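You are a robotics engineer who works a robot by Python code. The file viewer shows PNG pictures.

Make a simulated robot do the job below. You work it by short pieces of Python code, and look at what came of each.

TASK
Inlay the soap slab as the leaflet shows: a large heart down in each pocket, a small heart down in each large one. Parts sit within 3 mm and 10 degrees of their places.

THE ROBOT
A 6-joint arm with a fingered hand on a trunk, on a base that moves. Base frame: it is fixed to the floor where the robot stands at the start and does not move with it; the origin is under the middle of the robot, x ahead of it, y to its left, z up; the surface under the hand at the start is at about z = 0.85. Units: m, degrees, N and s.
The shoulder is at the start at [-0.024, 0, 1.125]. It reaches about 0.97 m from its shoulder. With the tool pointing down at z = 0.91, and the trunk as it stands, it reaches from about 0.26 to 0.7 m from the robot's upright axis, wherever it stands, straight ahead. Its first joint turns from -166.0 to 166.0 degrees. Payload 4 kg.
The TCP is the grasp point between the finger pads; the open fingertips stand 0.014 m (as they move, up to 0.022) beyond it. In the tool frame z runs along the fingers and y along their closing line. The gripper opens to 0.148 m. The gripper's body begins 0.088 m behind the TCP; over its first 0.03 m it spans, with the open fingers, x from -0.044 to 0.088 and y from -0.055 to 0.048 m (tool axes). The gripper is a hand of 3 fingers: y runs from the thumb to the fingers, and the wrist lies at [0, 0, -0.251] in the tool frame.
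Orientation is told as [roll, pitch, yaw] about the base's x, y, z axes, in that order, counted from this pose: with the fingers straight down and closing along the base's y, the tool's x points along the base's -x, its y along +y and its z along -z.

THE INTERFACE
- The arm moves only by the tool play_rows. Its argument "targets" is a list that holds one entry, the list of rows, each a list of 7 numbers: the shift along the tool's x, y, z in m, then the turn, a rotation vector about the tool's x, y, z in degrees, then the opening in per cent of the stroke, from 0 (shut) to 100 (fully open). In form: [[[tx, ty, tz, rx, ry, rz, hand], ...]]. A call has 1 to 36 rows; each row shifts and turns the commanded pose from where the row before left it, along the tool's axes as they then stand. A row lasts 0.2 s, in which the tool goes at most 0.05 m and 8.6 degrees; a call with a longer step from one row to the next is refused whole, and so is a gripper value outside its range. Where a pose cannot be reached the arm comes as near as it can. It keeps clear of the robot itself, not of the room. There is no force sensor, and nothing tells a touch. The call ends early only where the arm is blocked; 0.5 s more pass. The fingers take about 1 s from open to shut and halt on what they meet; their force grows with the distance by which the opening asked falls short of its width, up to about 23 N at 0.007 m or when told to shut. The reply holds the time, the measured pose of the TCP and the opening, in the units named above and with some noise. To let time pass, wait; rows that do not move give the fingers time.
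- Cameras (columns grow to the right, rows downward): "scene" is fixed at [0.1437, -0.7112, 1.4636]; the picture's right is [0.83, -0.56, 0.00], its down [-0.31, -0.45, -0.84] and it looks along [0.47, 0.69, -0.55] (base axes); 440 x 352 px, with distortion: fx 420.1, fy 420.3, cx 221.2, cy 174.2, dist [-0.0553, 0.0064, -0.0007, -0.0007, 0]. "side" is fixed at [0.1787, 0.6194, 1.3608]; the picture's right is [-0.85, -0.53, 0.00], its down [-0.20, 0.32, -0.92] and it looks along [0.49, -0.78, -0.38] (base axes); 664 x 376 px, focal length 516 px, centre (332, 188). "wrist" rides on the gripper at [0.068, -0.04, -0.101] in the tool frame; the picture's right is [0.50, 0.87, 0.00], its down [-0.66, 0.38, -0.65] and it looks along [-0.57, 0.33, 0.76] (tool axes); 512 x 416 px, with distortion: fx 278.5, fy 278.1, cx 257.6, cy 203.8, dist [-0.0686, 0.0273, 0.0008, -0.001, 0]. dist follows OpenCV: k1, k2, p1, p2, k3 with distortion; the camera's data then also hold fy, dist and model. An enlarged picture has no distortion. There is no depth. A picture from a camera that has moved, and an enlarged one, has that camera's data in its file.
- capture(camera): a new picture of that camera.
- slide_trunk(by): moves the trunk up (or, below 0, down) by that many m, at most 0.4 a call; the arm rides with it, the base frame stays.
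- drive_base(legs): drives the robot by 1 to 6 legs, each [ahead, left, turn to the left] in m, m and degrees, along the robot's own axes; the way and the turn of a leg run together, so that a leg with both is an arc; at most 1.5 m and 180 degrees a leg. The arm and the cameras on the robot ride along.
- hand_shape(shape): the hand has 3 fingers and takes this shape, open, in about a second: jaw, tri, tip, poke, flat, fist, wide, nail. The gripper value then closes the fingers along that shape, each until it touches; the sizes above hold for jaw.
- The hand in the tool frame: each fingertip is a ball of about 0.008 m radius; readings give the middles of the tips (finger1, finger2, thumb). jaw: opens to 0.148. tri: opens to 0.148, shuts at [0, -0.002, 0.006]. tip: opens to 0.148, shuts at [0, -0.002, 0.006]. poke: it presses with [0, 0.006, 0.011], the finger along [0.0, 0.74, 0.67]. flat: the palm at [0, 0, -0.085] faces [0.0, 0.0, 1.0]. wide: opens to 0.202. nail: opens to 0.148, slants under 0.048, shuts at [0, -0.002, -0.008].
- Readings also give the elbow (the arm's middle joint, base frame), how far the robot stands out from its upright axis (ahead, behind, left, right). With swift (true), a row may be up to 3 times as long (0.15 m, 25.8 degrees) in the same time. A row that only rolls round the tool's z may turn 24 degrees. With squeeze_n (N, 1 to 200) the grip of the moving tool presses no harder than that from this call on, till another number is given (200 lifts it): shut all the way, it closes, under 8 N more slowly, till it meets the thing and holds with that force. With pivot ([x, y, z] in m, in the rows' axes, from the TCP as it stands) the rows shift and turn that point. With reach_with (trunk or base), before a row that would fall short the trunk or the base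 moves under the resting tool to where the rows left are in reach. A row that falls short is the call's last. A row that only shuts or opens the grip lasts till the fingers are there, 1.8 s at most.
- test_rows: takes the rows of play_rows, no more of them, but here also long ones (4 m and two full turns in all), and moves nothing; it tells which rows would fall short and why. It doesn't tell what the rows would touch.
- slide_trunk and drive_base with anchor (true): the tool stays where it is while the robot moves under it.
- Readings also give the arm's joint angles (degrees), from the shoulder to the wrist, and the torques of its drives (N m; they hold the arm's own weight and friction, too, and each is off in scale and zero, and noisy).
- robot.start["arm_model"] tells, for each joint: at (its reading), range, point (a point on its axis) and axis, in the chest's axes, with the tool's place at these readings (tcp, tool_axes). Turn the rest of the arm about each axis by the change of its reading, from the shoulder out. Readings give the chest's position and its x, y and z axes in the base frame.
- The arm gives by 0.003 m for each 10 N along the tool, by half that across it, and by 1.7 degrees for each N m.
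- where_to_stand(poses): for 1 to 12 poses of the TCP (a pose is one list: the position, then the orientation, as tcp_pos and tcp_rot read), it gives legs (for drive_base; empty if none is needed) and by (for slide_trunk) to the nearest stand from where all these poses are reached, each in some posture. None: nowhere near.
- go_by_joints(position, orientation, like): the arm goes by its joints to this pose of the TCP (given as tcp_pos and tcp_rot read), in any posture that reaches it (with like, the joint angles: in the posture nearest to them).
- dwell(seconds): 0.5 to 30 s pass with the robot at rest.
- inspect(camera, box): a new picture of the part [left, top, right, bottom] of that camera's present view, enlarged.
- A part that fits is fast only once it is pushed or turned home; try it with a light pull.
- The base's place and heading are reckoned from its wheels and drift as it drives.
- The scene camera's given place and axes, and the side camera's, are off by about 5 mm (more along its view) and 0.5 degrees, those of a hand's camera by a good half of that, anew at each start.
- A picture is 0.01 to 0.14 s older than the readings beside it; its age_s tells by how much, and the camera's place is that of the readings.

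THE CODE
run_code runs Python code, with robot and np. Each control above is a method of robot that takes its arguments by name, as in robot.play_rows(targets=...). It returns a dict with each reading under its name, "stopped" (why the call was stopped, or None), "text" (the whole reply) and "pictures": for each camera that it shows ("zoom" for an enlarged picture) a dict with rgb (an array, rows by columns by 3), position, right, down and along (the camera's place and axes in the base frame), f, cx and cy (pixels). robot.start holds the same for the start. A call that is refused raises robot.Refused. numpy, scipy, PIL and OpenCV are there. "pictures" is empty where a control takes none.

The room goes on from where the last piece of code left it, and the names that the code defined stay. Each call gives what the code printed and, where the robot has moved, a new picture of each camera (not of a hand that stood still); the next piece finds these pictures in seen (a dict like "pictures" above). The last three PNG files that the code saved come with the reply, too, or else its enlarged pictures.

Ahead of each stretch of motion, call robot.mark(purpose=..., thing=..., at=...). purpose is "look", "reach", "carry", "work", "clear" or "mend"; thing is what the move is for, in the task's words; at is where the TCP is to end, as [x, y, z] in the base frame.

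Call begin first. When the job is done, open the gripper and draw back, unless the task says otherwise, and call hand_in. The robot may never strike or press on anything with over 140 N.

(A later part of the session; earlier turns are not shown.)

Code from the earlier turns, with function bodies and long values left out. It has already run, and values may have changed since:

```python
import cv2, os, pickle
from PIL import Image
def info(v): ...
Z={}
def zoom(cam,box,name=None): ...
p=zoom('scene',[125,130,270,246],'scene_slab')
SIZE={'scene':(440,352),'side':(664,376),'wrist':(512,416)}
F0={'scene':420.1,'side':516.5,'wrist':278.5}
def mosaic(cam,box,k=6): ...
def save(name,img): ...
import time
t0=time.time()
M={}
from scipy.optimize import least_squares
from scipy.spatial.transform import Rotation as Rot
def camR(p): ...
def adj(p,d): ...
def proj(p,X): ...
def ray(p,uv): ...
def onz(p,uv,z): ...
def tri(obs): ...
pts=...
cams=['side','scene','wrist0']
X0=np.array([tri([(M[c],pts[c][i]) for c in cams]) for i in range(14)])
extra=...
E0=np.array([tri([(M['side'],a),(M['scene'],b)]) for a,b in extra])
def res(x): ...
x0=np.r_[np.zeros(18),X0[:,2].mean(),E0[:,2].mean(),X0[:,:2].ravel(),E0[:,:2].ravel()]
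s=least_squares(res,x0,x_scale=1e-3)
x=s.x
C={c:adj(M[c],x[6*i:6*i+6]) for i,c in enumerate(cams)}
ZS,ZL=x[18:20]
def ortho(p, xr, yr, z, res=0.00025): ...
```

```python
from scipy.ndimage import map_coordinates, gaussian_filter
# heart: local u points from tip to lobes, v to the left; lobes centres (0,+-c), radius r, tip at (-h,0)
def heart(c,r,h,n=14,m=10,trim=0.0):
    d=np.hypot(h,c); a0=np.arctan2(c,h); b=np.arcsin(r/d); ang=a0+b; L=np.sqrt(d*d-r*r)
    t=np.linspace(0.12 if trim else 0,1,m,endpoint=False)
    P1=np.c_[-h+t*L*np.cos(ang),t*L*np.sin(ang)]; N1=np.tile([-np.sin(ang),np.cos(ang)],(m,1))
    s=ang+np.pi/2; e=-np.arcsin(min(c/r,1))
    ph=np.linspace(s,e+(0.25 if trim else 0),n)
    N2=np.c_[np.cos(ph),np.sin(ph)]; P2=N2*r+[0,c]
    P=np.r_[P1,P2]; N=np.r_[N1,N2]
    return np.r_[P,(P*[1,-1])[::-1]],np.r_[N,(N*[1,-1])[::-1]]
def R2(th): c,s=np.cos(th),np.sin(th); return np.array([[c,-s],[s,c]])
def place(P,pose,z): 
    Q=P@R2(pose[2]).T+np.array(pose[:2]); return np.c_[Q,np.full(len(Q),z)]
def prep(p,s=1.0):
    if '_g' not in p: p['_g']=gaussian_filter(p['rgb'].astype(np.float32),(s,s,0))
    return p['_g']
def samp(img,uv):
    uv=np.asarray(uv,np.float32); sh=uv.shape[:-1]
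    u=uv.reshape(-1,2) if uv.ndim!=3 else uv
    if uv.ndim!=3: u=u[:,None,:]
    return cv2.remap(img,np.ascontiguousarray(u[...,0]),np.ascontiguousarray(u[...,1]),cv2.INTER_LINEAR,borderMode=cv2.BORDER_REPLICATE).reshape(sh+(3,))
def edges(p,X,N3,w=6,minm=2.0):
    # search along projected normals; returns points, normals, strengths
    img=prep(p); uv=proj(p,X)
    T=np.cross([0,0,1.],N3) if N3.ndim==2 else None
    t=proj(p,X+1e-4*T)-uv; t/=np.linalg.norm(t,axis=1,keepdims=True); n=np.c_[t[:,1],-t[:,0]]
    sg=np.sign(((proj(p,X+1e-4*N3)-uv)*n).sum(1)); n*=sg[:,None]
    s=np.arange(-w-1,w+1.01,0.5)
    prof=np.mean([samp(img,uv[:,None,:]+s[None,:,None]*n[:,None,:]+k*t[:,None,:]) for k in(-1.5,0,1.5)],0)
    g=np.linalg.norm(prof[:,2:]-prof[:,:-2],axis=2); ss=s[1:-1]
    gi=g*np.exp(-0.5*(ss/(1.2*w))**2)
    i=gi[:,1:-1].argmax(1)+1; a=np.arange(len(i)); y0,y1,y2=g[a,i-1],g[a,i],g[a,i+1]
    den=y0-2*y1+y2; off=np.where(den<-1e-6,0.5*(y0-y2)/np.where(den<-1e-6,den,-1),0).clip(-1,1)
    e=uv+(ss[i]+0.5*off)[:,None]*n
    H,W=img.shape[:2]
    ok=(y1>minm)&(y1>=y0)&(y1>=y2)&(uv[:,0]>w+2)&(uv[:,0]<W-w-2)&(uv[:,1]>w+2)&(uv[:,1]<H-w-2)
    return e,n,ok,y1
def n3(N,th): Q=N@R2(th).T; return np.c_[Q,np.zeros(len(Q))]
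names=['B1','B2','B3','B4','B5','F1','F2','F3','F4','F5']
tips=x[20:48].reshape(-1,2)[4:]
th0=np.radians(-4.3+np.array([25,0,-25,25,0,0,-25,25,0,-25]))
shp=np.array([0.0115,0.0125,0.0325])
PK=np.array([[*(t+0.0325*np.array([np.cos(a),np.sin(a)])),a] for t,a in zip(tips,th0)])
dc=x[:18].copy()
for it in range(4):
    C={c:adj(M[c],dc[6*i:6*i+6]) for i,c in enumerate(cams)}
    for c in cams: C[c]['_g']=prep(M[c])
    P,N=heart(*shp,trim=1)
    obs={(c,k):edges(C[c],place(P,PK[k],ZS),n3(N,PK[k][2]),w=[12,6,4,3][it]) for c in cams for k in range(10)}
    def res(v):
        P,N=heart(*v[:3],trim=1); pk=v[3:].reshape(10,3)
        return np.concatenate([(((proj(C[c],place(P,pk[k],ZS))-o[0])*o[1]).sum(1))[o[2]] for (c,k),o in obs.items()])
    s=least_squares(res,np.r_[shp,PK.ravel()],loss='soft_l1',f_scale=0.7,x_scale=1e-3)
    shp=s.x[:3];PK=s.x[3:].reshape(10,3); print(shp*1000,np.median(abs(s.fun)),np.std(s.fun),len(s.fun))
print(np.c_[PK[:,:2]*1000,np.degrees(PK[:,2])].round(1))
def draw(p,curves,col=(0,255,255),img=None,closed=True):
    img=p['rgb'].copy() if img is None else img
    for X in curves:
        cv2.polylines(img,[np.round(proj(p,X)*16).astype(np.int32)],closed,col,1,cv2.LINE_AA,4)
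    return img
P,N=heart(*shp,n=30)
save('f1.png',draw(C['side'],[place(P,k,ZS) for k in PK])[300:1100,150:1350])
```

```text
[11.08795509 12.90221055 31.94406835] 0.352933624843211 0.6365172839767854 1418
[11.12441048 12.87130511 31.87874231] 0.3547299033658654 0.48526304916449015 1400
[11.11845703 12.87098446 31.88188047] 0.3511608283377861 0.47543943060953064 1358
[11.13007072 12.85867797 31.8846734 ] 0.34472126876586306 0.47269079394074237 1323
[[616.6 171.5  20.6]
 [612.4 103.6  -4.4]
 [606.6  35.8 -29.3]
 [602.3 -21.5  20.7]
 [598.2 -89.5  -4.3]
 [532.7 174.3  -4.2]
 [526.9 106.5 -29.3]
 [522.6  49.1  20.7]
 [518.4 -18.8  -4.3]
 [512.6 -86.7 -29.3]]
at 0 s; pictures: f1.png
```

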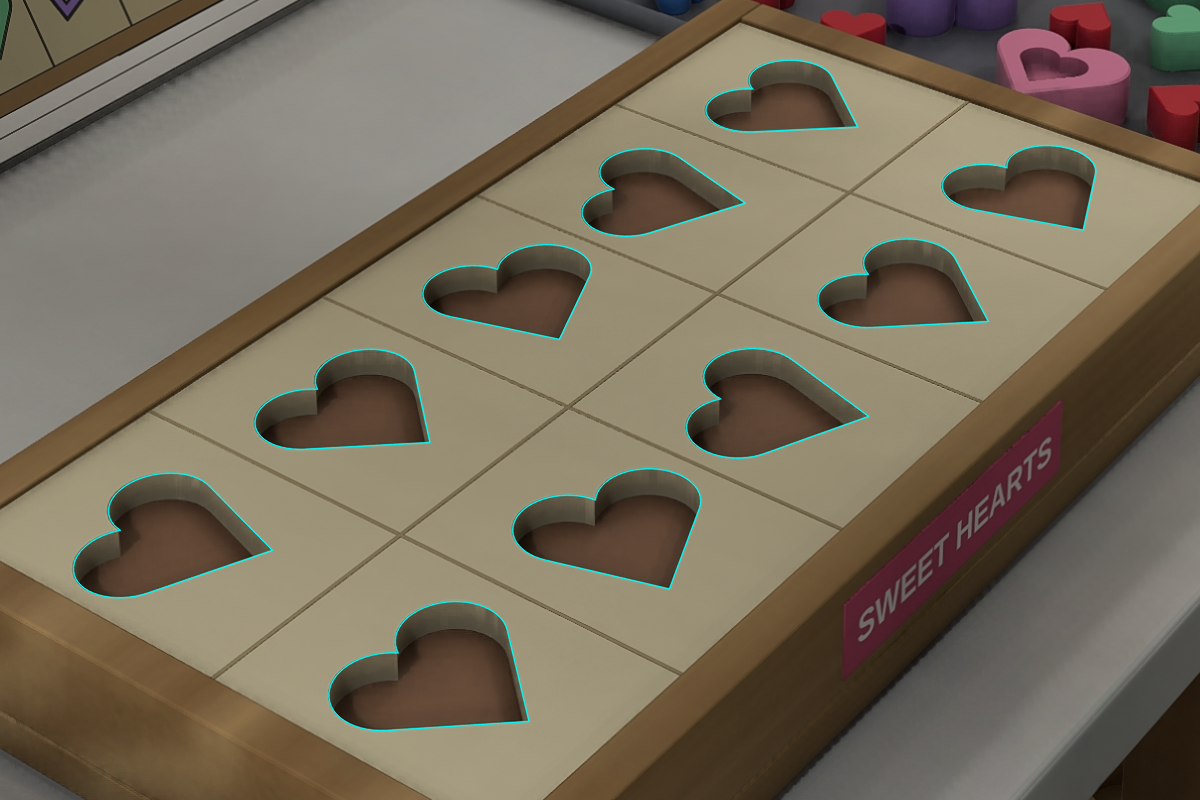

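```python
SP=shp.copy()
def o2w(col,row): return np.array([0.78-row*0.0004,-0.17-(col-725)*0.0004])
init={'g1':((934,49),(918,137)),'y1':((1168,57),(1080,65)),'p1':((940,200),(942,289)),'blue':((1163,277),(1168,188)),'v1':((927,377),(864,440)),
'o1':((1107,371),(1145,452)),'p2':((722,575),(811,571)),'g2':((1038,508),(1035,597)),'o2':((1217,676),(1128,672)),'y2':((722,800),(808,778)),'v2':((955,753),(978,838))}
LH={}
for k,(a,b) in init.items():
    a,b=o2w(*a),o2w(*b); d=b-a; th=np.arctan2(d[1],d[0]); LH[k]=np.r_[a+0.0302*d/np.linalg.norm(d),th]
keys=list(LH)
SL=np.array([0.0111,0.0117,0.0302]); SI=np.array([0.0052,0.0062,0.0155,-0.0045]); zl=ZL
def inner(SI,**kw):
    P,N=heart(*SI[:3],**kw); return P+[SI[3],0],N
for it in range(5):
    P,N=heart(*SL,trim=1); Pi,Ni=inner(SI,trim=1,n=8,m=6); obs={}
    for c in cams[:2]:
        for k in keys:
            if c=='side' and k=='p2': continue
            X=place(P,LH[k],zl); NN=n3(N,LH[k][2]); o=list(edges(C[c],X,NN,w=[8,6,4,3,3][it]))
            v=C[c]['position']-X; v[:,2]=0; v/=np.linalg.norm(v,axis=1,keepdims=True)
            if it>0: o[2]=o[2]&((v*NN).sum(1)<0.1)
            obs[c,k,0]=o
            obs[c,k,1]=edges(C[c],place(Pi,LH[k],zl),n3(Ni,LH[k][2]),w=[8,6,4,3,3][it])
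    def res(v):
        P,N=heart(*v[:3],trim=1);Pi,_=inner(v[3:7],trim=1,n=8,m=6); pk=dict(zip(keys,v[8:].reshape(-1,3)))
        return np.concatenate([(((proj(C[c],place([P,Pi][j],pk[k],v[7]))-o[0])*o[1]).sum(1))[o[2]] for (c,k,j),o in obs.items()])
    s=least_squares(res,np.r_[SL,SI,zl,np.array([LH[k] for k in keys]).ravel()],loss='soft_l1',f_scale=0.7,x_scale=1e-3)
    SL=s.x[:3];SI=s.x[3:7];zl=s.x[7];LH=dict(zip(keys,s.x[8:].reshape(-1,3))); print(SL*1000,SI*1000,zl,np.median(abs(s.fun)),np.std(s.fun),len(s.fun))
for k in keys: print(k,(LH[k][:2]*1000).round(1),np.degrees(LH[k][2]).round(1))
P,N=heart(*SL,n=30);Pi,_=inner(SI,n=20)
cur=[place(Q,LH[k],zl) for k in keys for Q in (P,Pi)]+[place(P,LH[k],zl-0.016) for k in keys]
save('f1.png',cv2.resize(draw(C['scene'],cur)[430:1160,440:1600],None,fx=1.5,fy=1.5,interpolation=cv2.INTER_CUBIC))
save('f2.png',cv2.resize(draw(C['side'],cur)[0:560,640:1750],None,fx=1.5,fy=1.5,interpolation=cv2.INTER_CUBIC))
```

```text
[11.07660453 12.03179213 30.48247455] [ 5.18822168  6.40962259 15.90213246 -6.15089819] 0.8685318716915333 0.7124426195835825 1.5393097713907915 1448
[11.07278696 11.63427453 29.91370532] [ 5.30478348  6.48670677 15.79030733 -5.89471168] 0.8689499280693229 0.3888627439878841 0.690506839464001 1107
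[11.13693239 11.56670394 29.84170794] [ 5.31769124  6.49297437 15.76521225 -5.87611612] 0.8689634729895461 0.3718229539021657 0.5590770041425122 1093
[11.15695537 11.52423539 29.72440112] [ 5.31371623  6.50235135 15.76193396 -5.8591087 ] 0.8689780059640528 0.348313142858071 0.5198523178227499 1030
[11.13165977 11.53924909 29.62765395] [ 5.3254287   6.48891091 15.75276226 -5.82237389] 0.8689827110919781 0.3452237957152646 0.5064248992362628 1026
g1 [ 731.2 -247.4] 166.3
y1 [ 754.6 -317.1] 92.4
p1 [ 670.1 -256.7] -179.2
blue [ 698.5 -347.5] -4.6
v1 [ 608.5 -229.4] 133.9
o1 [ 605.4 -336.5] -152.9
p2 [ 550.3 -196.4] -95.4
g2 [ 546.9 -294.5] 178.2
o2 [ 510.5 -336.6] 88.4
y2 [ 466.8 -198.2] -75.0
v2 [ 450.3 -270.8] -164.1
at 0 s; pictures: f1.png, f2.png
```

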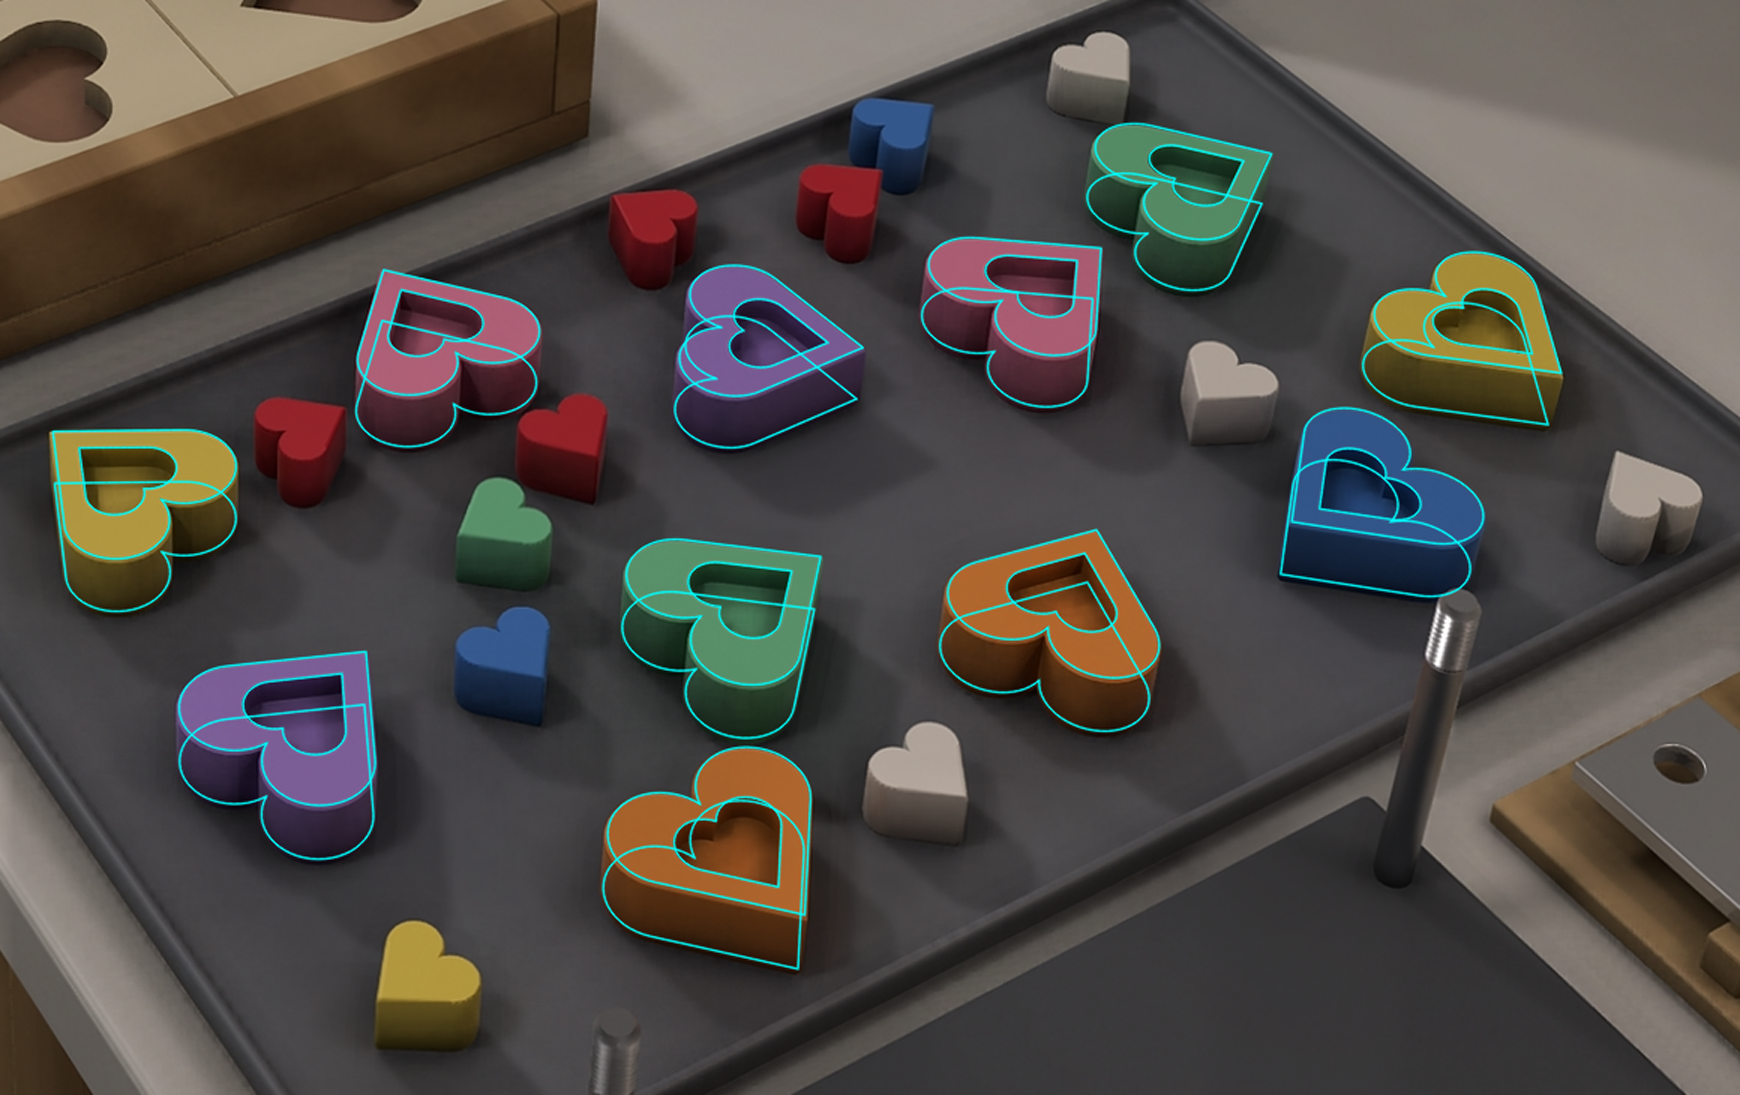

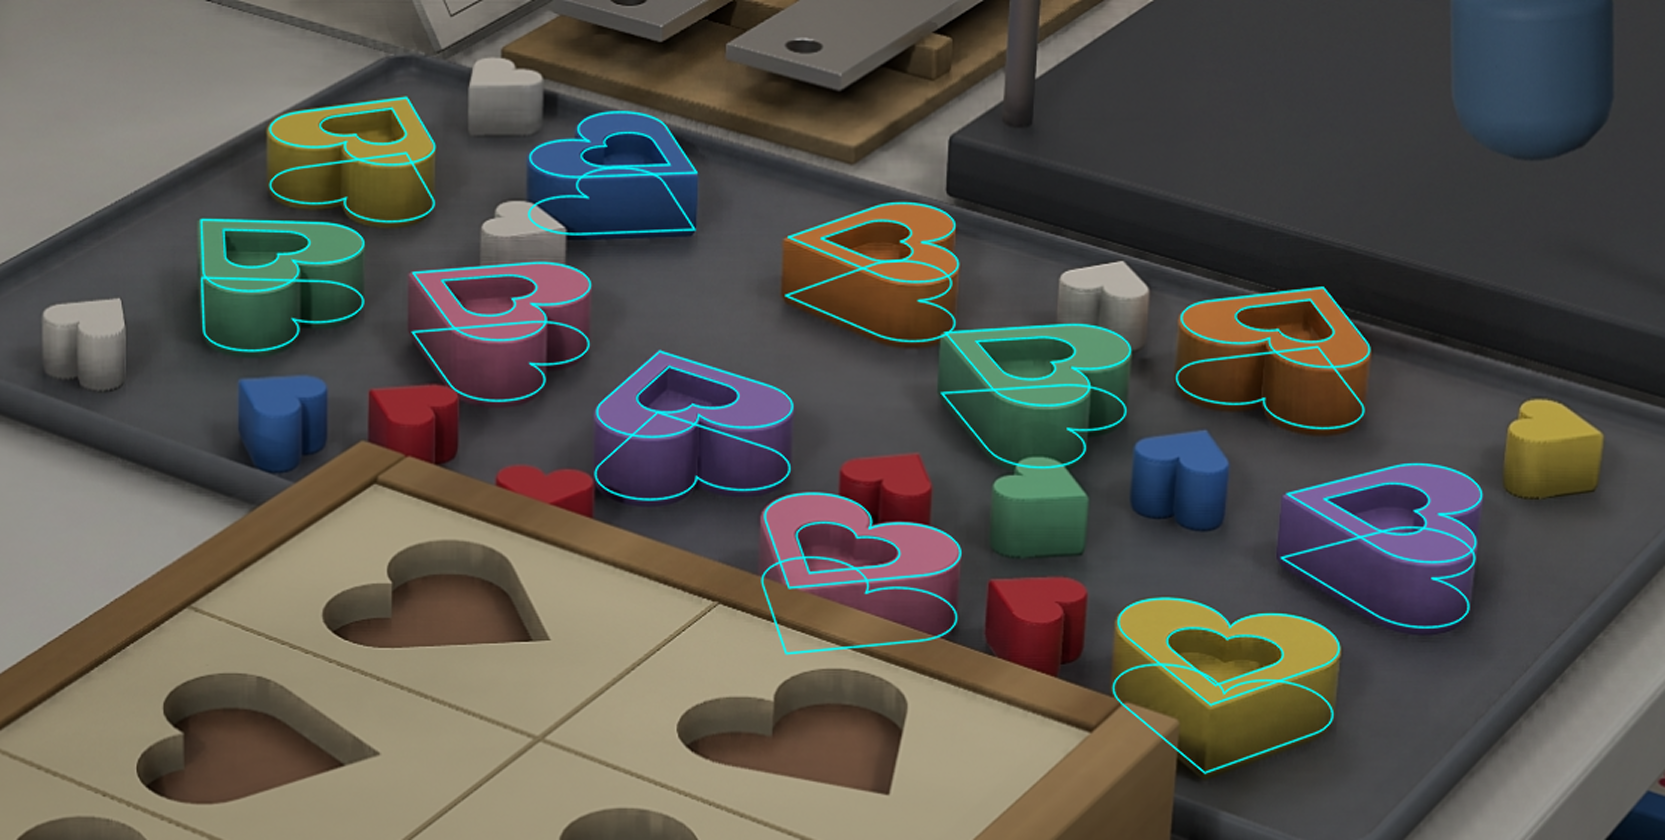

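```python
# small hearts: tip and notch in the scene mosaic (from f1.png, scale 1.5, offset 440,430)
sm={'w1':((1128,90),(1081,49)),'b1':((934,104),(880,130)),'r1':((881,170),(829,196)),'r2':((610,193),(669,219)),'r3':((346,405),(290,434)),'r4':((602,458),(557,412)),
'gs':((460,537),(523,505)),'b2':((544,672),(498,626)),'ys':((378,995),(446,958)),'w2':((965,788),(910,748)),'w3':((1195,400),(1240,358)),'w4':((1617,452),(1657,495))}
zs=0.867; SH={}
for k,(a,b) in sm.items():
    a,b=[onz(C['scene'],np.array(q)/1.5+[440,430],zs)[:2] for q in (a,b)]; d=b-a; th=np.arctan2(d[1],d[0]); SH[k]=np.r_[a+0.0143*d/np.linalg.norm(d),th]
sk=list(SH); SS=np.array([0.0053,0.0056,0.0143]); zb=0.853
def visible_bottom(cam,P,N,pose,ztop,zb):
    X=place(P,pose,zb); NN=n3(N,pose[2]); v=cam['position']-X; vh=v.copy(); vh[:,2]=0; vh/=np.linalg.norm(vh,axis=1,keepdims=True)
    ok=(vh*NN).sum(1)>0.3
    poly=(place(P,pose,zb)[:,:2]*1000).astype(np.float32)
    for i in np.where(ok)[0]:
        for t in np.linspace(0.15,1,6):
            q=(X[i]+v[i]/v[i,2]*(ztop-zb)*t)[:2]*1000
            if cv2.pointPolygonTest(poly,(float(q[0]),float(q[1])),False)>0: ok[i]=False;break
    return ok
for it in range(5):
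    P,N=heart(*SS,trim=1,n=10,m=7); obs={}
    for c in cams[:2]:
        for k in sk:
            X=place(P,SH[k],zs); NN=n3(N,SH[k][2]); w=[7,5,4,3,3][it]; o=list(edges(C[c],X,NN,w=w))
            v=C[c]['position']-X; v[:,2]=0; v/=np.linalg.norm(v,axis=1,keepdims=True)
            if it>0: o[2]=o[2]&((v*NN).sum(1)<0.1)
            obs[c,k,0]=o
            if it>0 and (c=='scene' or k in('w1','b1','b2','ys','gs','w4')):
                o=list(edges(C[c],place(P,SH[k],zb),NN,w=w)); o[2]=o[2]&visible_bottom(C[c],P,N,SH[k],zs,zb); obs[c,k,1]=o
    def res(v):
        P,N=heart(*v[:3],trim=1,n=10,m=7); pk=dict(zip(sk,v[5:].reshape(-1,3)))
        return np.concatenate([(((proj(C[c],place(P,pk[k],v[3+j]))-o[0])*o[1]).sum(1))[o[2]] for (c,k,j),o in obs.items()]+[[(v[4]-0.853)*100]])
    s=least_squares(res,np.r_[SS,zs,zb,np.array([SH[k] for k in sk]).ravel()],loss='soft_l1',f_scale=0.7,x_scale=1e-3)
    SS=s.x[:3];zs,zb=s.x[3:5];SH=dict(zip(sk,s.x[5:].reshape(-1,3))); print(SS*1000,zs,zb,np.median(abs(s.fun)),np.std(s.fun),len(s.fun))
for k in sk: print(k,(SH[k][:2]*1000).round(1),np.degrees(SH[k][2]).round(1))
P,N=heart(*SS,n=30)
cur=[place(P,SH[k],z) for k in sk for z in (zs,zb)]
Pi,_=inner(SI,n=20)
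cur+=[place(Pi,LH[k],zl-0.008) for k in keys]
save('f1.png',cv2.resize(draw(C['scene'],cur)[430:1160,440:1600],None,fx=1.5,fy=1.5,interpolation=cv2.INTER_CUBIC))
P,N=heart(*SP,n=30)
save('f2.png',draw(C['side'],[place(P,k,ZS-0.010) for k in PK]+cur)[0:1100,150:1750])
```

```text
[ 5.28331454  5.47079273 14.19895483] 0.8659978343740767 0.853 0.35664635533892014 1.2627078701275782 668
[ 5.34939782  5.40543326 14.30813751] 0.8660322422018139 0.8514104724437732 0.4246307750042115 0.7471111193207982 579
[ 5.38496445  5.38237809 14.29248216] 0.8660437756141116 0.8511750030750365 0.42974846159979563 0.7206766388414301 599
[ 5.42863619  5.32221045 14.29246401] 0.8660381744354634 0.8510596367194041 0.3843030200756504 0.6342754858945916 572
[ 5.42683544  5.32218985 14.3060387 ] 0.866030279926028 0.8510502064195339 0.37829810515547924 0.6581490880381997 578
w1 [ 755.9 -197.4] 86.4
b1 [ 693.  -190.2] -182.3
r1 [ 664.7 -202.7] -180.9
r2 [ 623.2 -186.3] -67.2
r3 [ 505.9 -196.3] -184.6
r4 [ 559.2 -227.8] 83.7
gs [ 531.9 -244.6] -4.1
b2 [ 507.4 -272.9] 89.1
ys [ 444.6 -332.6] 4.5
w2 [ 557.4 -346.1] 95.1
w3 [ 697.9 -301.4] 12.0
w4 [ 745.2 -382.4] -105.7
at 0 s; pictures: f1.png, f2.png
```

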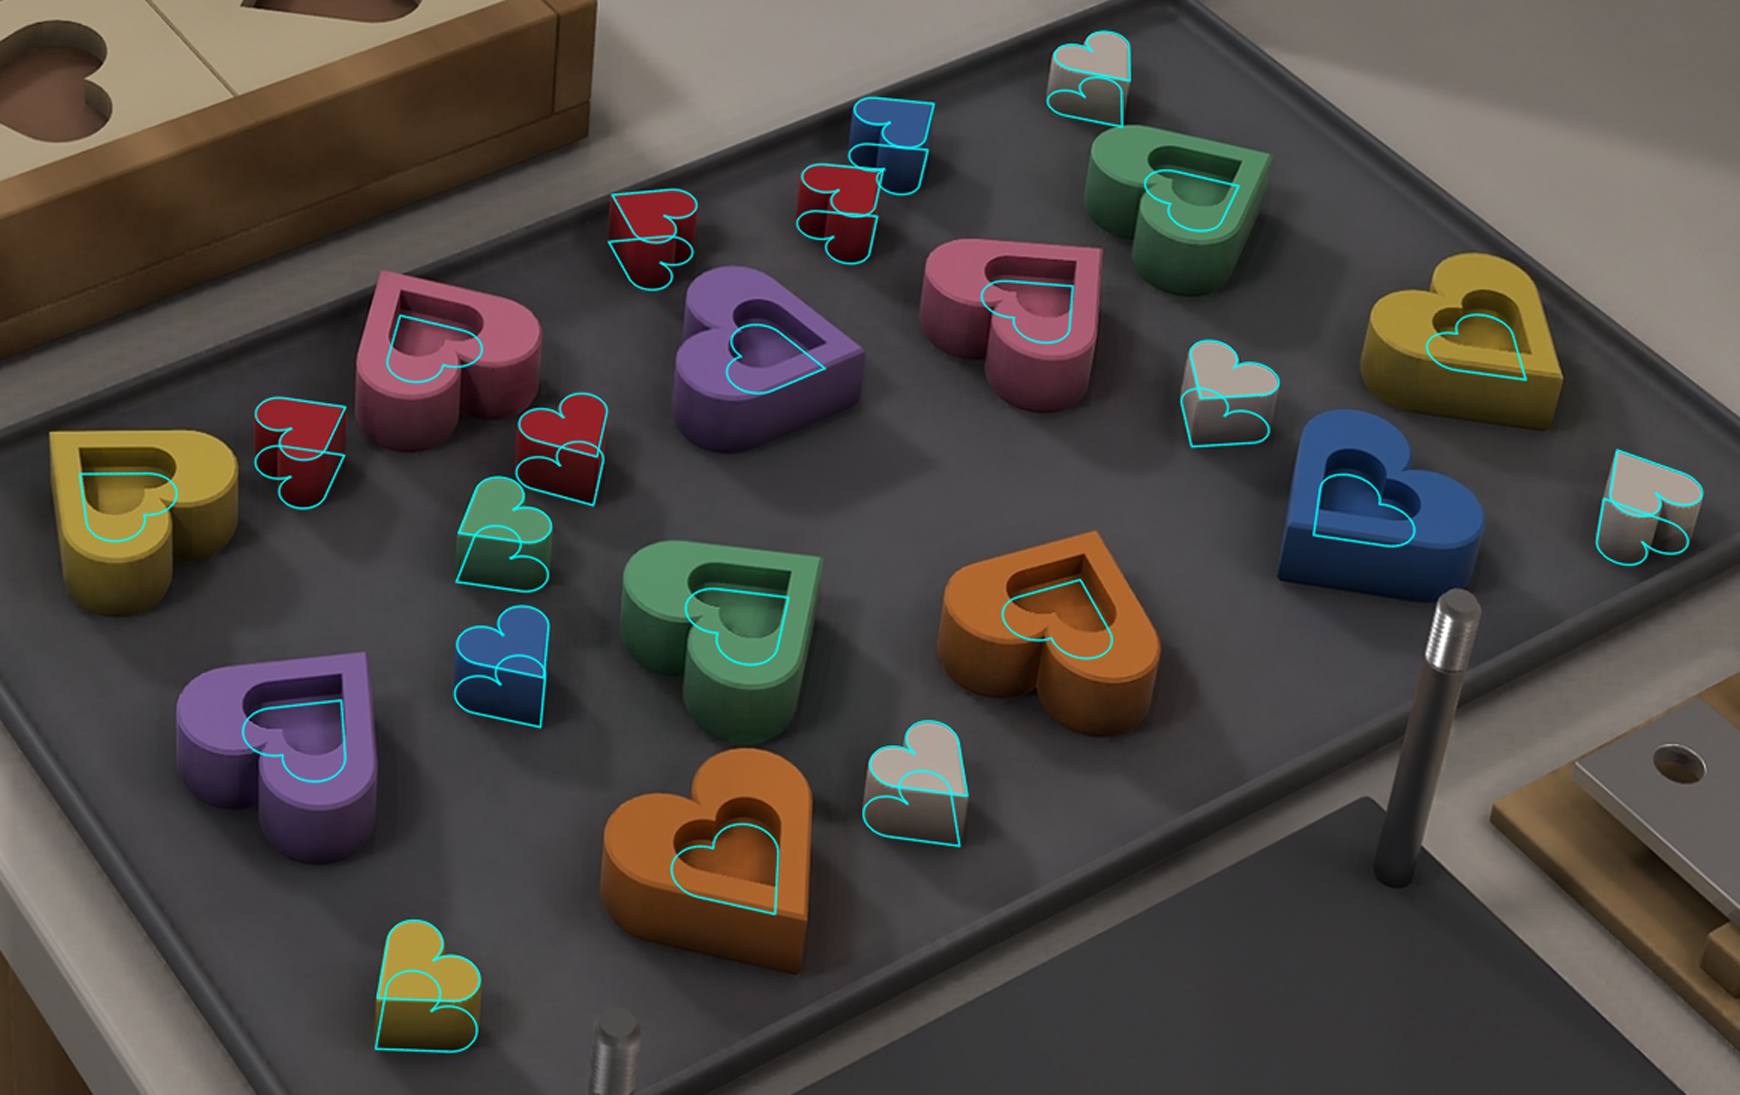

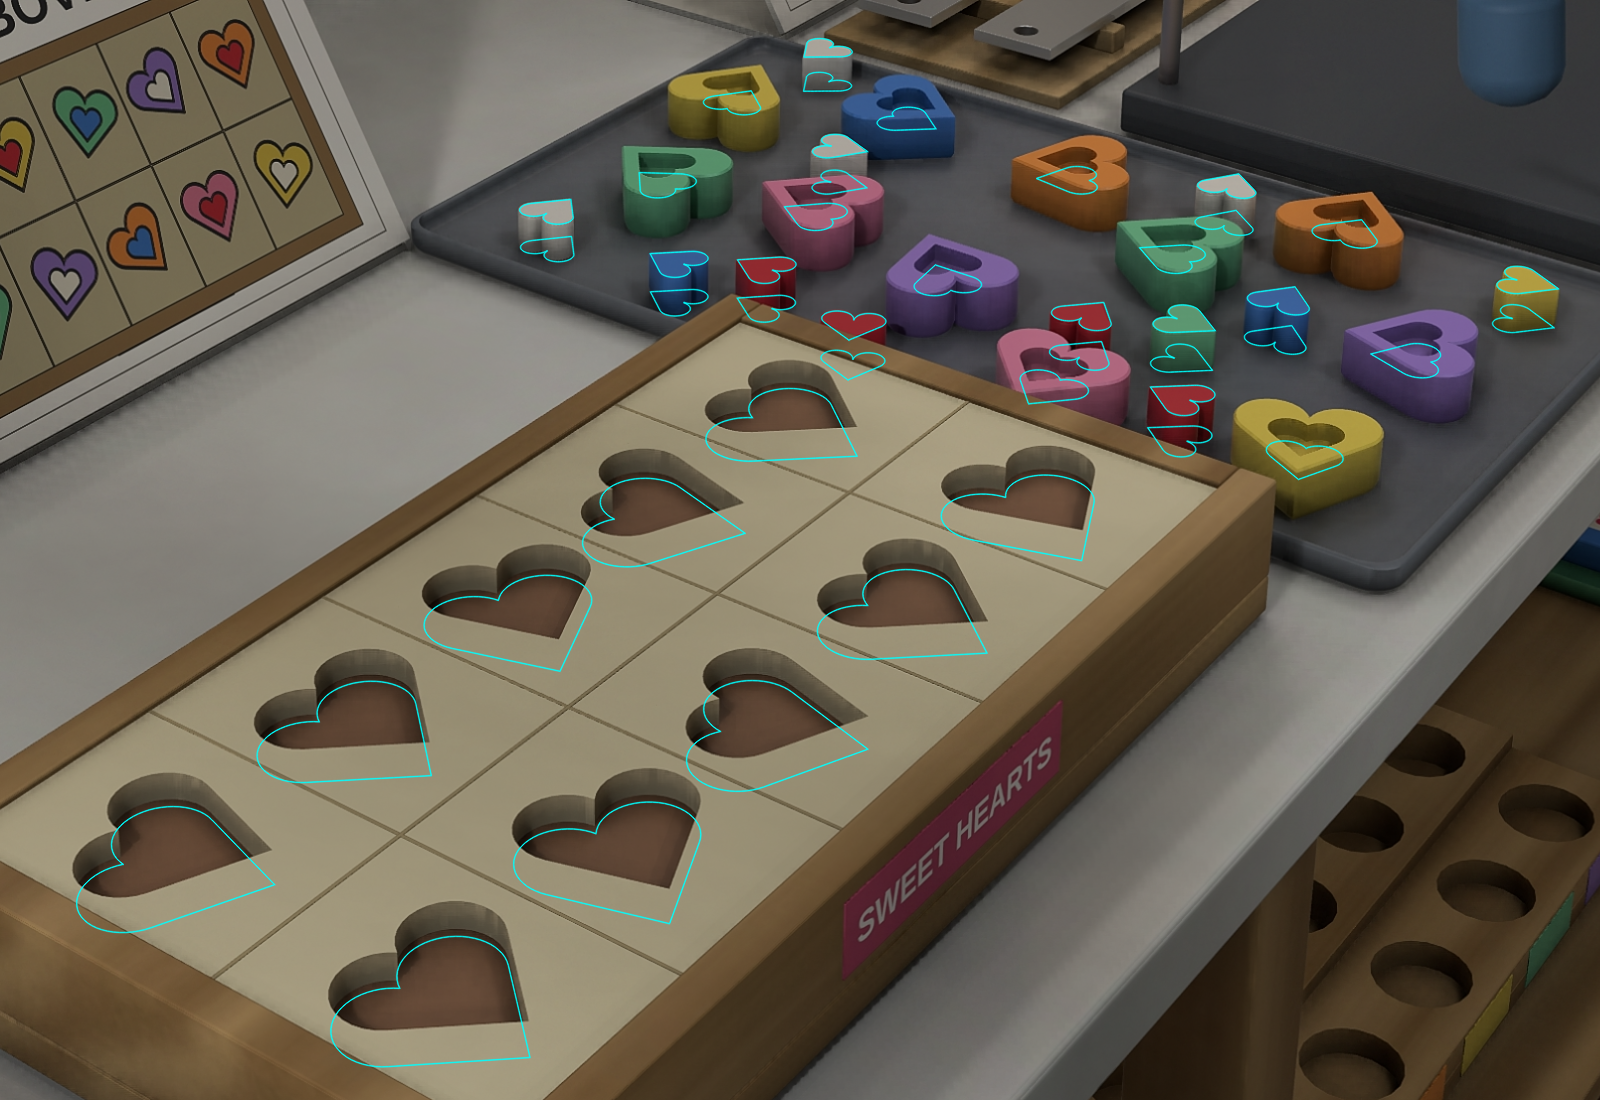

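```python
M['side_hand']=mosaic('side',[345,40,525,215],k=5)
M['scene_hand']=mosaic('scene',[75,20,175,145],k=6)
r=robot.capture(camera='wrist'); print(r['text'])
def TR(rpy): return Rot.from_euler('xyz',rpy,degrees=True).as_matrix()@np.diag([-1.,1,-1])
st=robot.start; R=TR(st['tcp_rot']); tp=np.array(st['tcp_pos'])+np.array(st['fingertips'])@R.T
print(tp)
for c,i in (('side',0),('scene',1)):
    p=adj(M[c+'_hand'],dc[6*i:6*i+6]); img=p['rgb'].copy()
    for t in tp:
        u=proj(p,t); rr=0.008*p['f']/((t-p['position'])@p['along'])
        cv2.circle(img,tuple(np.round(u*16).astype(int)),int(rr*16),(255,255,0),1,cv2.LINE_AA,4)
    save(f'h{i}.png',img)
```

```text
taken
[[ 0.3476      0.05020971  1.11127279]
 [ 0.4899      0.05011023  1.11097261]
 [ 0.4179     -0.07318993  1.11095742]]
at 0 s; pictures: h0.png, h1.png
```

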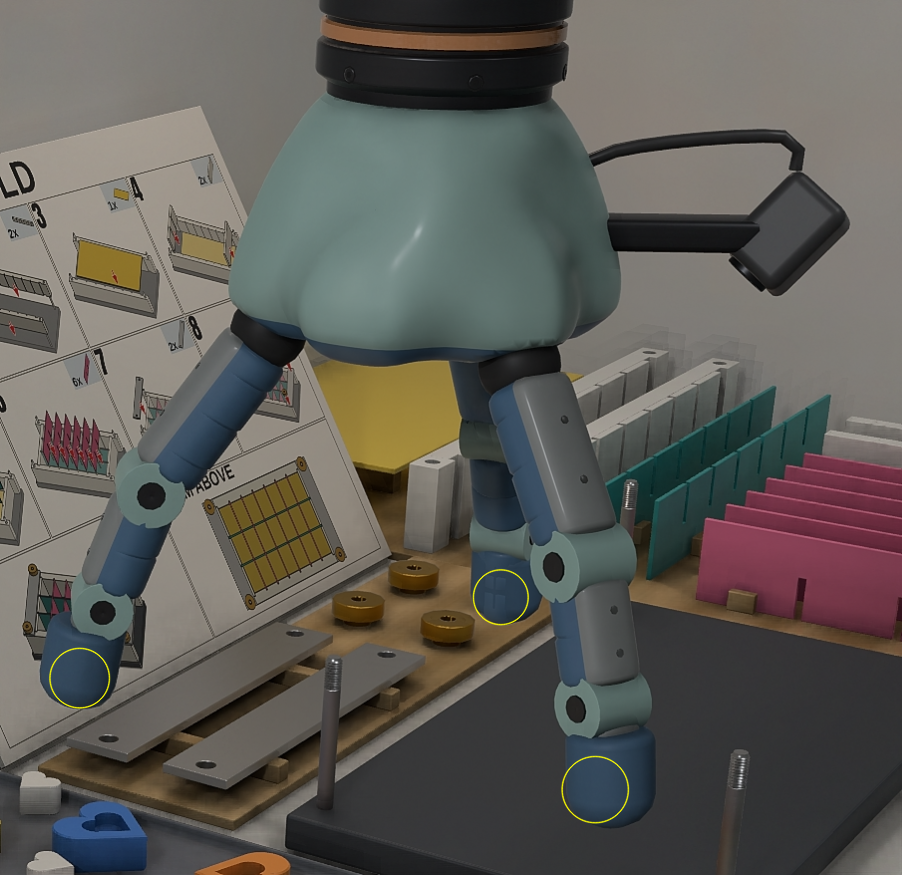

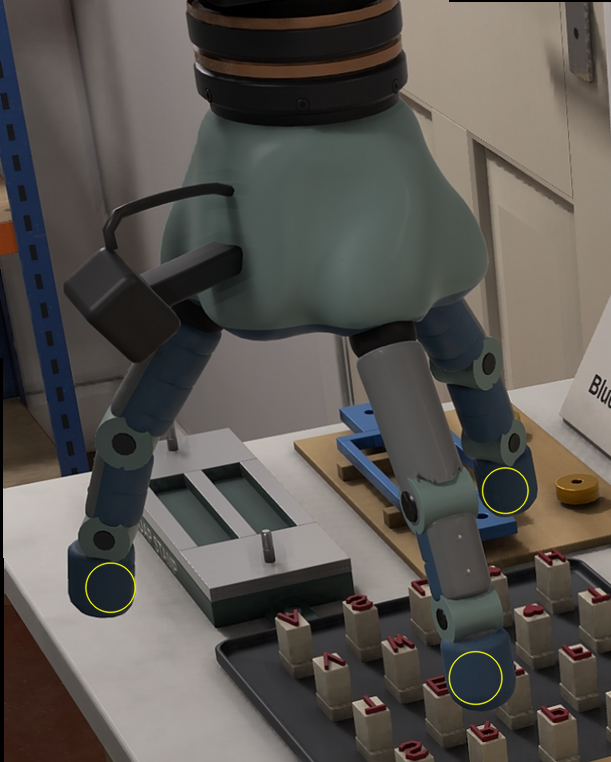

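```python
poses=[[0.755,-0.325,0.868,0,0,-60],[0.745,-0.382,0.868,0,0,-15],[0.756,-0.2,0.868,0,0,0],[0.61,0.17,0.95,0,0,0],[0.525,0.174,0.9,0,0,0],[0.455,-0.27,0.868,0,0,0],[0.745,-0.382,0.95,0,0,-15],[0.755,-0.325,0.95,0,0,-60]]
r=robot.where_to_stand(poses=poses); print(r['text'])
def rel_row(p0,R0,p1,R1,g): return [*(R0.T@(np.array(p1)-p0)),*np.degrees(Rot.from_matrix(R0.T@R1).as_rotvec()),g]
p0=np.array(st['tcp_pos']);R0=TR([0,0,0])
for q in poses[:4]+[[0.67,-0.257,0.868,0,0,0],[0.605,-0.336,0.868,0,0,0]]:
    r=robot.test_rows(targets=[[rel_row(p0,R0,q[:3],TR(q[3:]),100)]]); print(q,r['text'])
# table edge and leg
for uv in [(1829,335),(1160,1128)]: print('edge side',onz(C['side'],uv,0.849).round(3))
for uv in [(10,350),(620,1290)]: print('edge scene',onz(C['scene'],uv,0.849).round(3))
M['scene_all']=mosaic('scene',[0,0,440,352],k=2); save('a.png',M['scene_all']['rgb'])
M['side_r']=mosaic('side',[332,100,664,376],k=3); save('b.png',M['side_r']['rgb'])
```

```text
legs: [[0.15, -0.225, 0.0]]
by: 0.0
[0.755, -0.325, 0.868, 0, 0, -60] would fall short: row 1 (row 1: the arm is stretched; short by 0.152 m and 17.0 degrees; no clear posture reaches the last pose from here; it does with the base 0.2 m ahead and 0.0 to the left; with reach_with the robot looks for a place from which the rows are in reach)
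fingertips at the last pose, as now bent (base frame): [[0.755, -0.243, 0.862], [0.826, -0.366, 0.862], [0.684, -0.366, 0.862]]
[0.745, -0.382, 0.868, 0, 0, -15] would fall short: row 1 (row 1: the arm is stretched; short by 0.17 m and 5.0 degrees; no clear posture reaches the last pose from here; it does with the base 0.141 m ahead and -0.141 to the left; with reach_with the robot looks for a place from which the rows are in reach)
fingertips at the last pose, as now bent (base frame): [[0.687, -0.324, 0.862], [0.824, -0.361, 0.862], [0.724, -0.461, 0.862]]
[0.756, -0.2, 0.868, 0, 0, 0] would fall short: row 1 (row 1: the arm is stretched; short by 0.103 m and 0.0 degrees; no clear posture reaches the last pose from here; it does with the base 0.2 m ahead and 0.0 to the left; with reach_with the robot looks for a place from which the rows are in reach)
fingertips at the last pose, as now bent (base frame): [[0.685, -0.159, 0.862], [0.827, -0.159, 0.862], [0.756, -0.282, 0.862]]
[0.61, 0.17, 0.95, 0, 0, 0] every row is in reach
fingertips at the last pose, as now bent (base frame): [[0.539, 0.211, 0.944], [0.681, 0.211, 0.944], [0.61, 0.088, 0.944]]
[0.67, -0.257, 0.868, 0, 0, 0] would fall short: row 1 (row 1: the arm is stretched; short by 0.021 m and 0.0 degrees; no clear posture reaches the last pose from here; it does with the base 0.1 m ahead and 0.0 to the left; it does with the tool turned by [0.0, -30.0, 0.0] degrees about the base axes; with reach_with the robot looks for a place from which the rows are in reach)
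fingertips at the last pose, as now bent (base frame): [[0.599, -0.216, 0.862], [0.741, -0.216, 0.862], [0.67, -0.339, 0.862]]
[0.605, -0.336, 0.868, 0, 0, 0] every row is in reach
fingertips at the last pose, as now bent (base frame): [[0.534, -0.295, 0.862], [0.676, -0.295, 0.862], [0.605, -0.418, 0.862]]
edge side [ 0.393 -0.355  0.849]
edge side [0.416 0.107 0.849]
edge scene [0.424 0.147 0.849]
edge scene [ 0.384 -0.365  0.849]
at 0 s; pictures: scene, wrist, side, a.png, b.png
```

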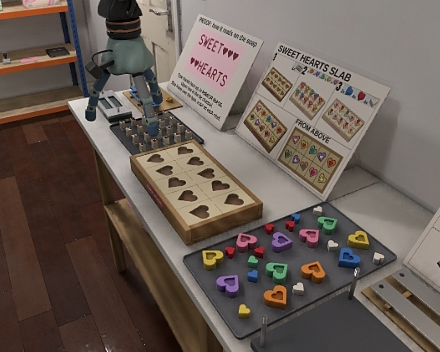

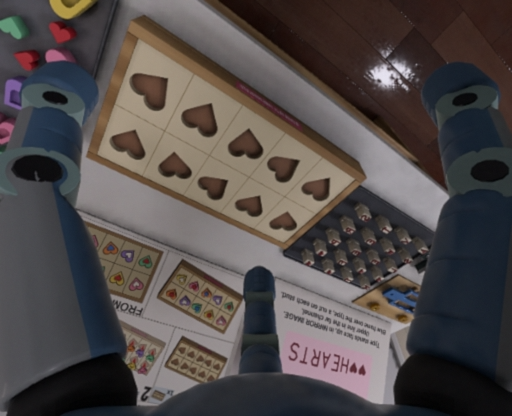

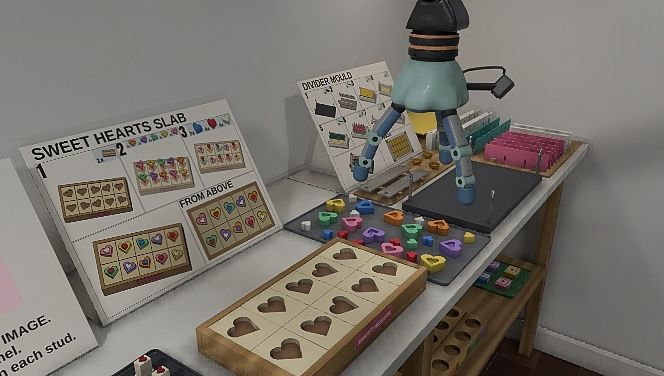

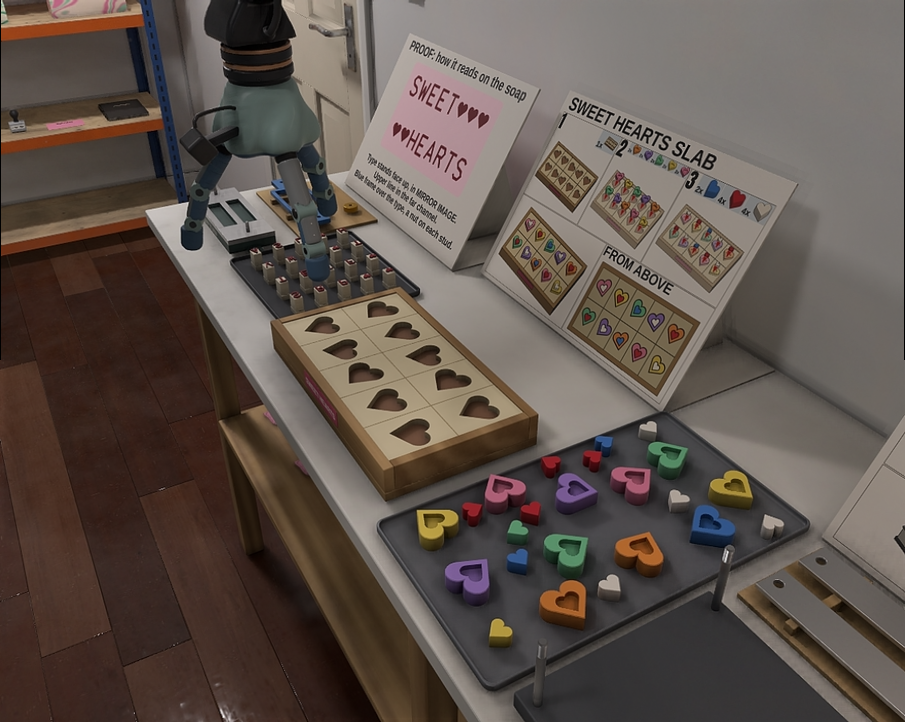

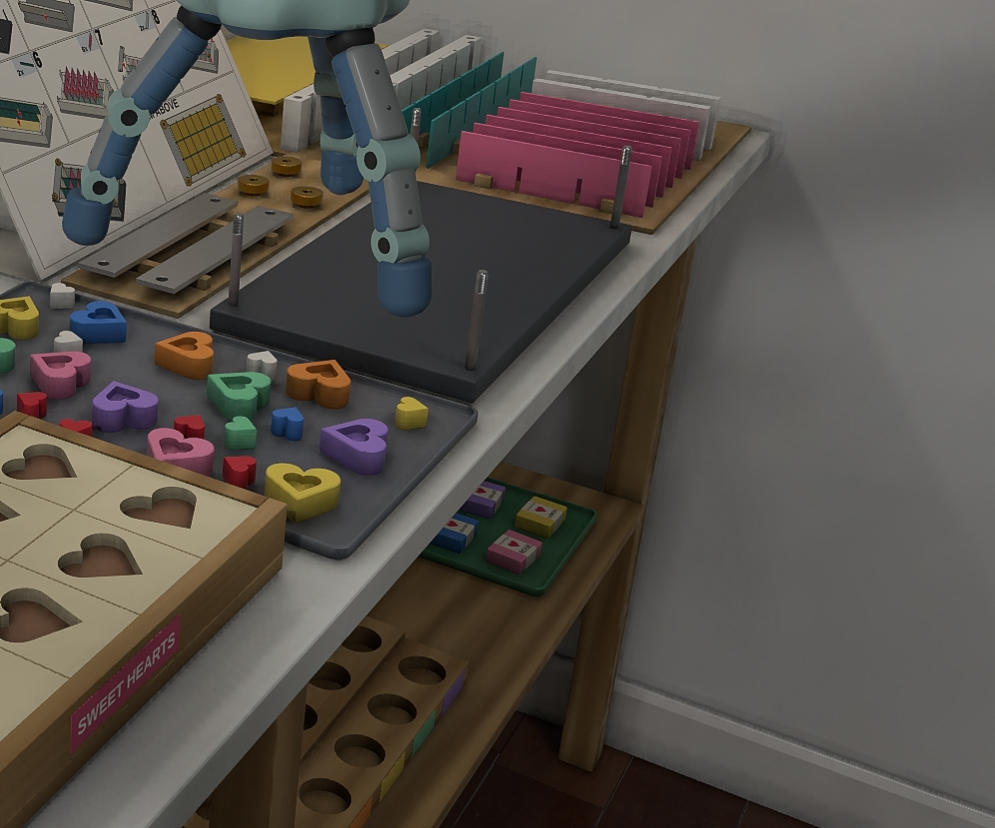

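```python
sa=adj(M['scene_all'],dc[6:12]); sr=adj(M['side_r'],dc[0:6])
print('far leg foot (side)',[onz(sr,uv,0).round(3) for uv in [(560,762),(592,772),(603,755)]])
print('left leg foot (scene)',[onz(sa,uv,0).round(3) for uv in [(243,555),(262,550),(238,540)]])
def hline(p,uv):
    d=ray(p,uv)[:2]; return p['position'][:2],d/np.linalg.norm(d)
def isect(a,b):
    t=np.linalg.solve(np.c_[a[1],-b[1]],b[0]-a[0]); return a[0]+t[0]*a[1]
for us in [(1462,900),(1400,950),(1275,1080)]:
    print([isect(hline(C['side'],us),hline(C['scene'],uc)).round(3) for uc in [(450,1250),(490,1250),(525,1250)]])
print('studs',tri([(sr,(238,215)),(sa,(730,547))]).round(3),tri([(sr,(483,270)),(sa,(542,642))]).round(3))
s0=adj(robot.start['pictures']['side'],dc[0:6])
print('leaflet',[tri([(s0,a),(sa,b)]).round(3) for a,b in [((226,98),(799,184)),((19,148),(570,91)),((283,229),(668,409)),((103,327),(483,274))]])
print('leaflet2 corner',onz(sa,(822,535),0.85).round(3),onz(s0,(346,195),0.85).round(3))
print('box corners',[tri([(C['side'],a),(C['scene'],b)]).round(4) for a,b in [((884,294),(837,431)),((1425,481),(372,596)),((34,842),(423,48))]])
print('box foot',tri([(C['side'],(1416,609)),(C['scene'],(383,692))]).round(4))
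print('tray',[onz(C['scene'],u,0.856).round(3) for u in [(355,762),(700,1250),(1652,752),(1213,421)]])
```

```text
far leg foot (side) [array([ 0.418, -1.131, -0.   ]), array([ 0.378, -1.133,  0.   ]), array([ 0.374, -1.175,  0.   ])]
left leg foot (scene) [array([0.506, 0.72 , 0.   ]), array([0.549, 0.71 , 0.   ]), array([0.515, 0.772, 0.   ])]
[array([ 0.441, -0.167]), array([ 0.448, -0.187]), array([ 0.453, -0.204])]
[array([ 0.453, -0.146]), array([ 0.46 , -0.166]), array([ 0.466, -0.183])]
[array([ 0.475, -0.105]), array([ 0.484, -0.126]), array([ 0.491, -0.143])]
studs [ 0.615 -0.422  0.942] [ 0.423 -0.409  0.943]
leaflet [array([ 0.953, -0.19 ,  1.115]), array([0.983, 0.235, 1.114]), array([ 0.807, -0.178,  0.851]), array([0.838, 0.244, 0.848])]
leaflet2 corner [ 0.788 -0.411  0.85 ] [ 0.781 -0.409  0.85 ]
box corners [array([ 0.6399, -0.1369,  0.8929]), array([ 0.4482, -0.1213,  0.8932]), array([0.6657, 0.2085, 0.8928])]
box foot [ 0.4488 -0.123   0.8492]
tray [array([ 0.421, -0.154,  0.856]), array([ 0.407, -0.371,  0.856]), array([ 0.788, -0.395,  0.856]), array([ 0.801, -0.179,  0.856])]
at 0 s; pictures: none, as the robot has not moved
```

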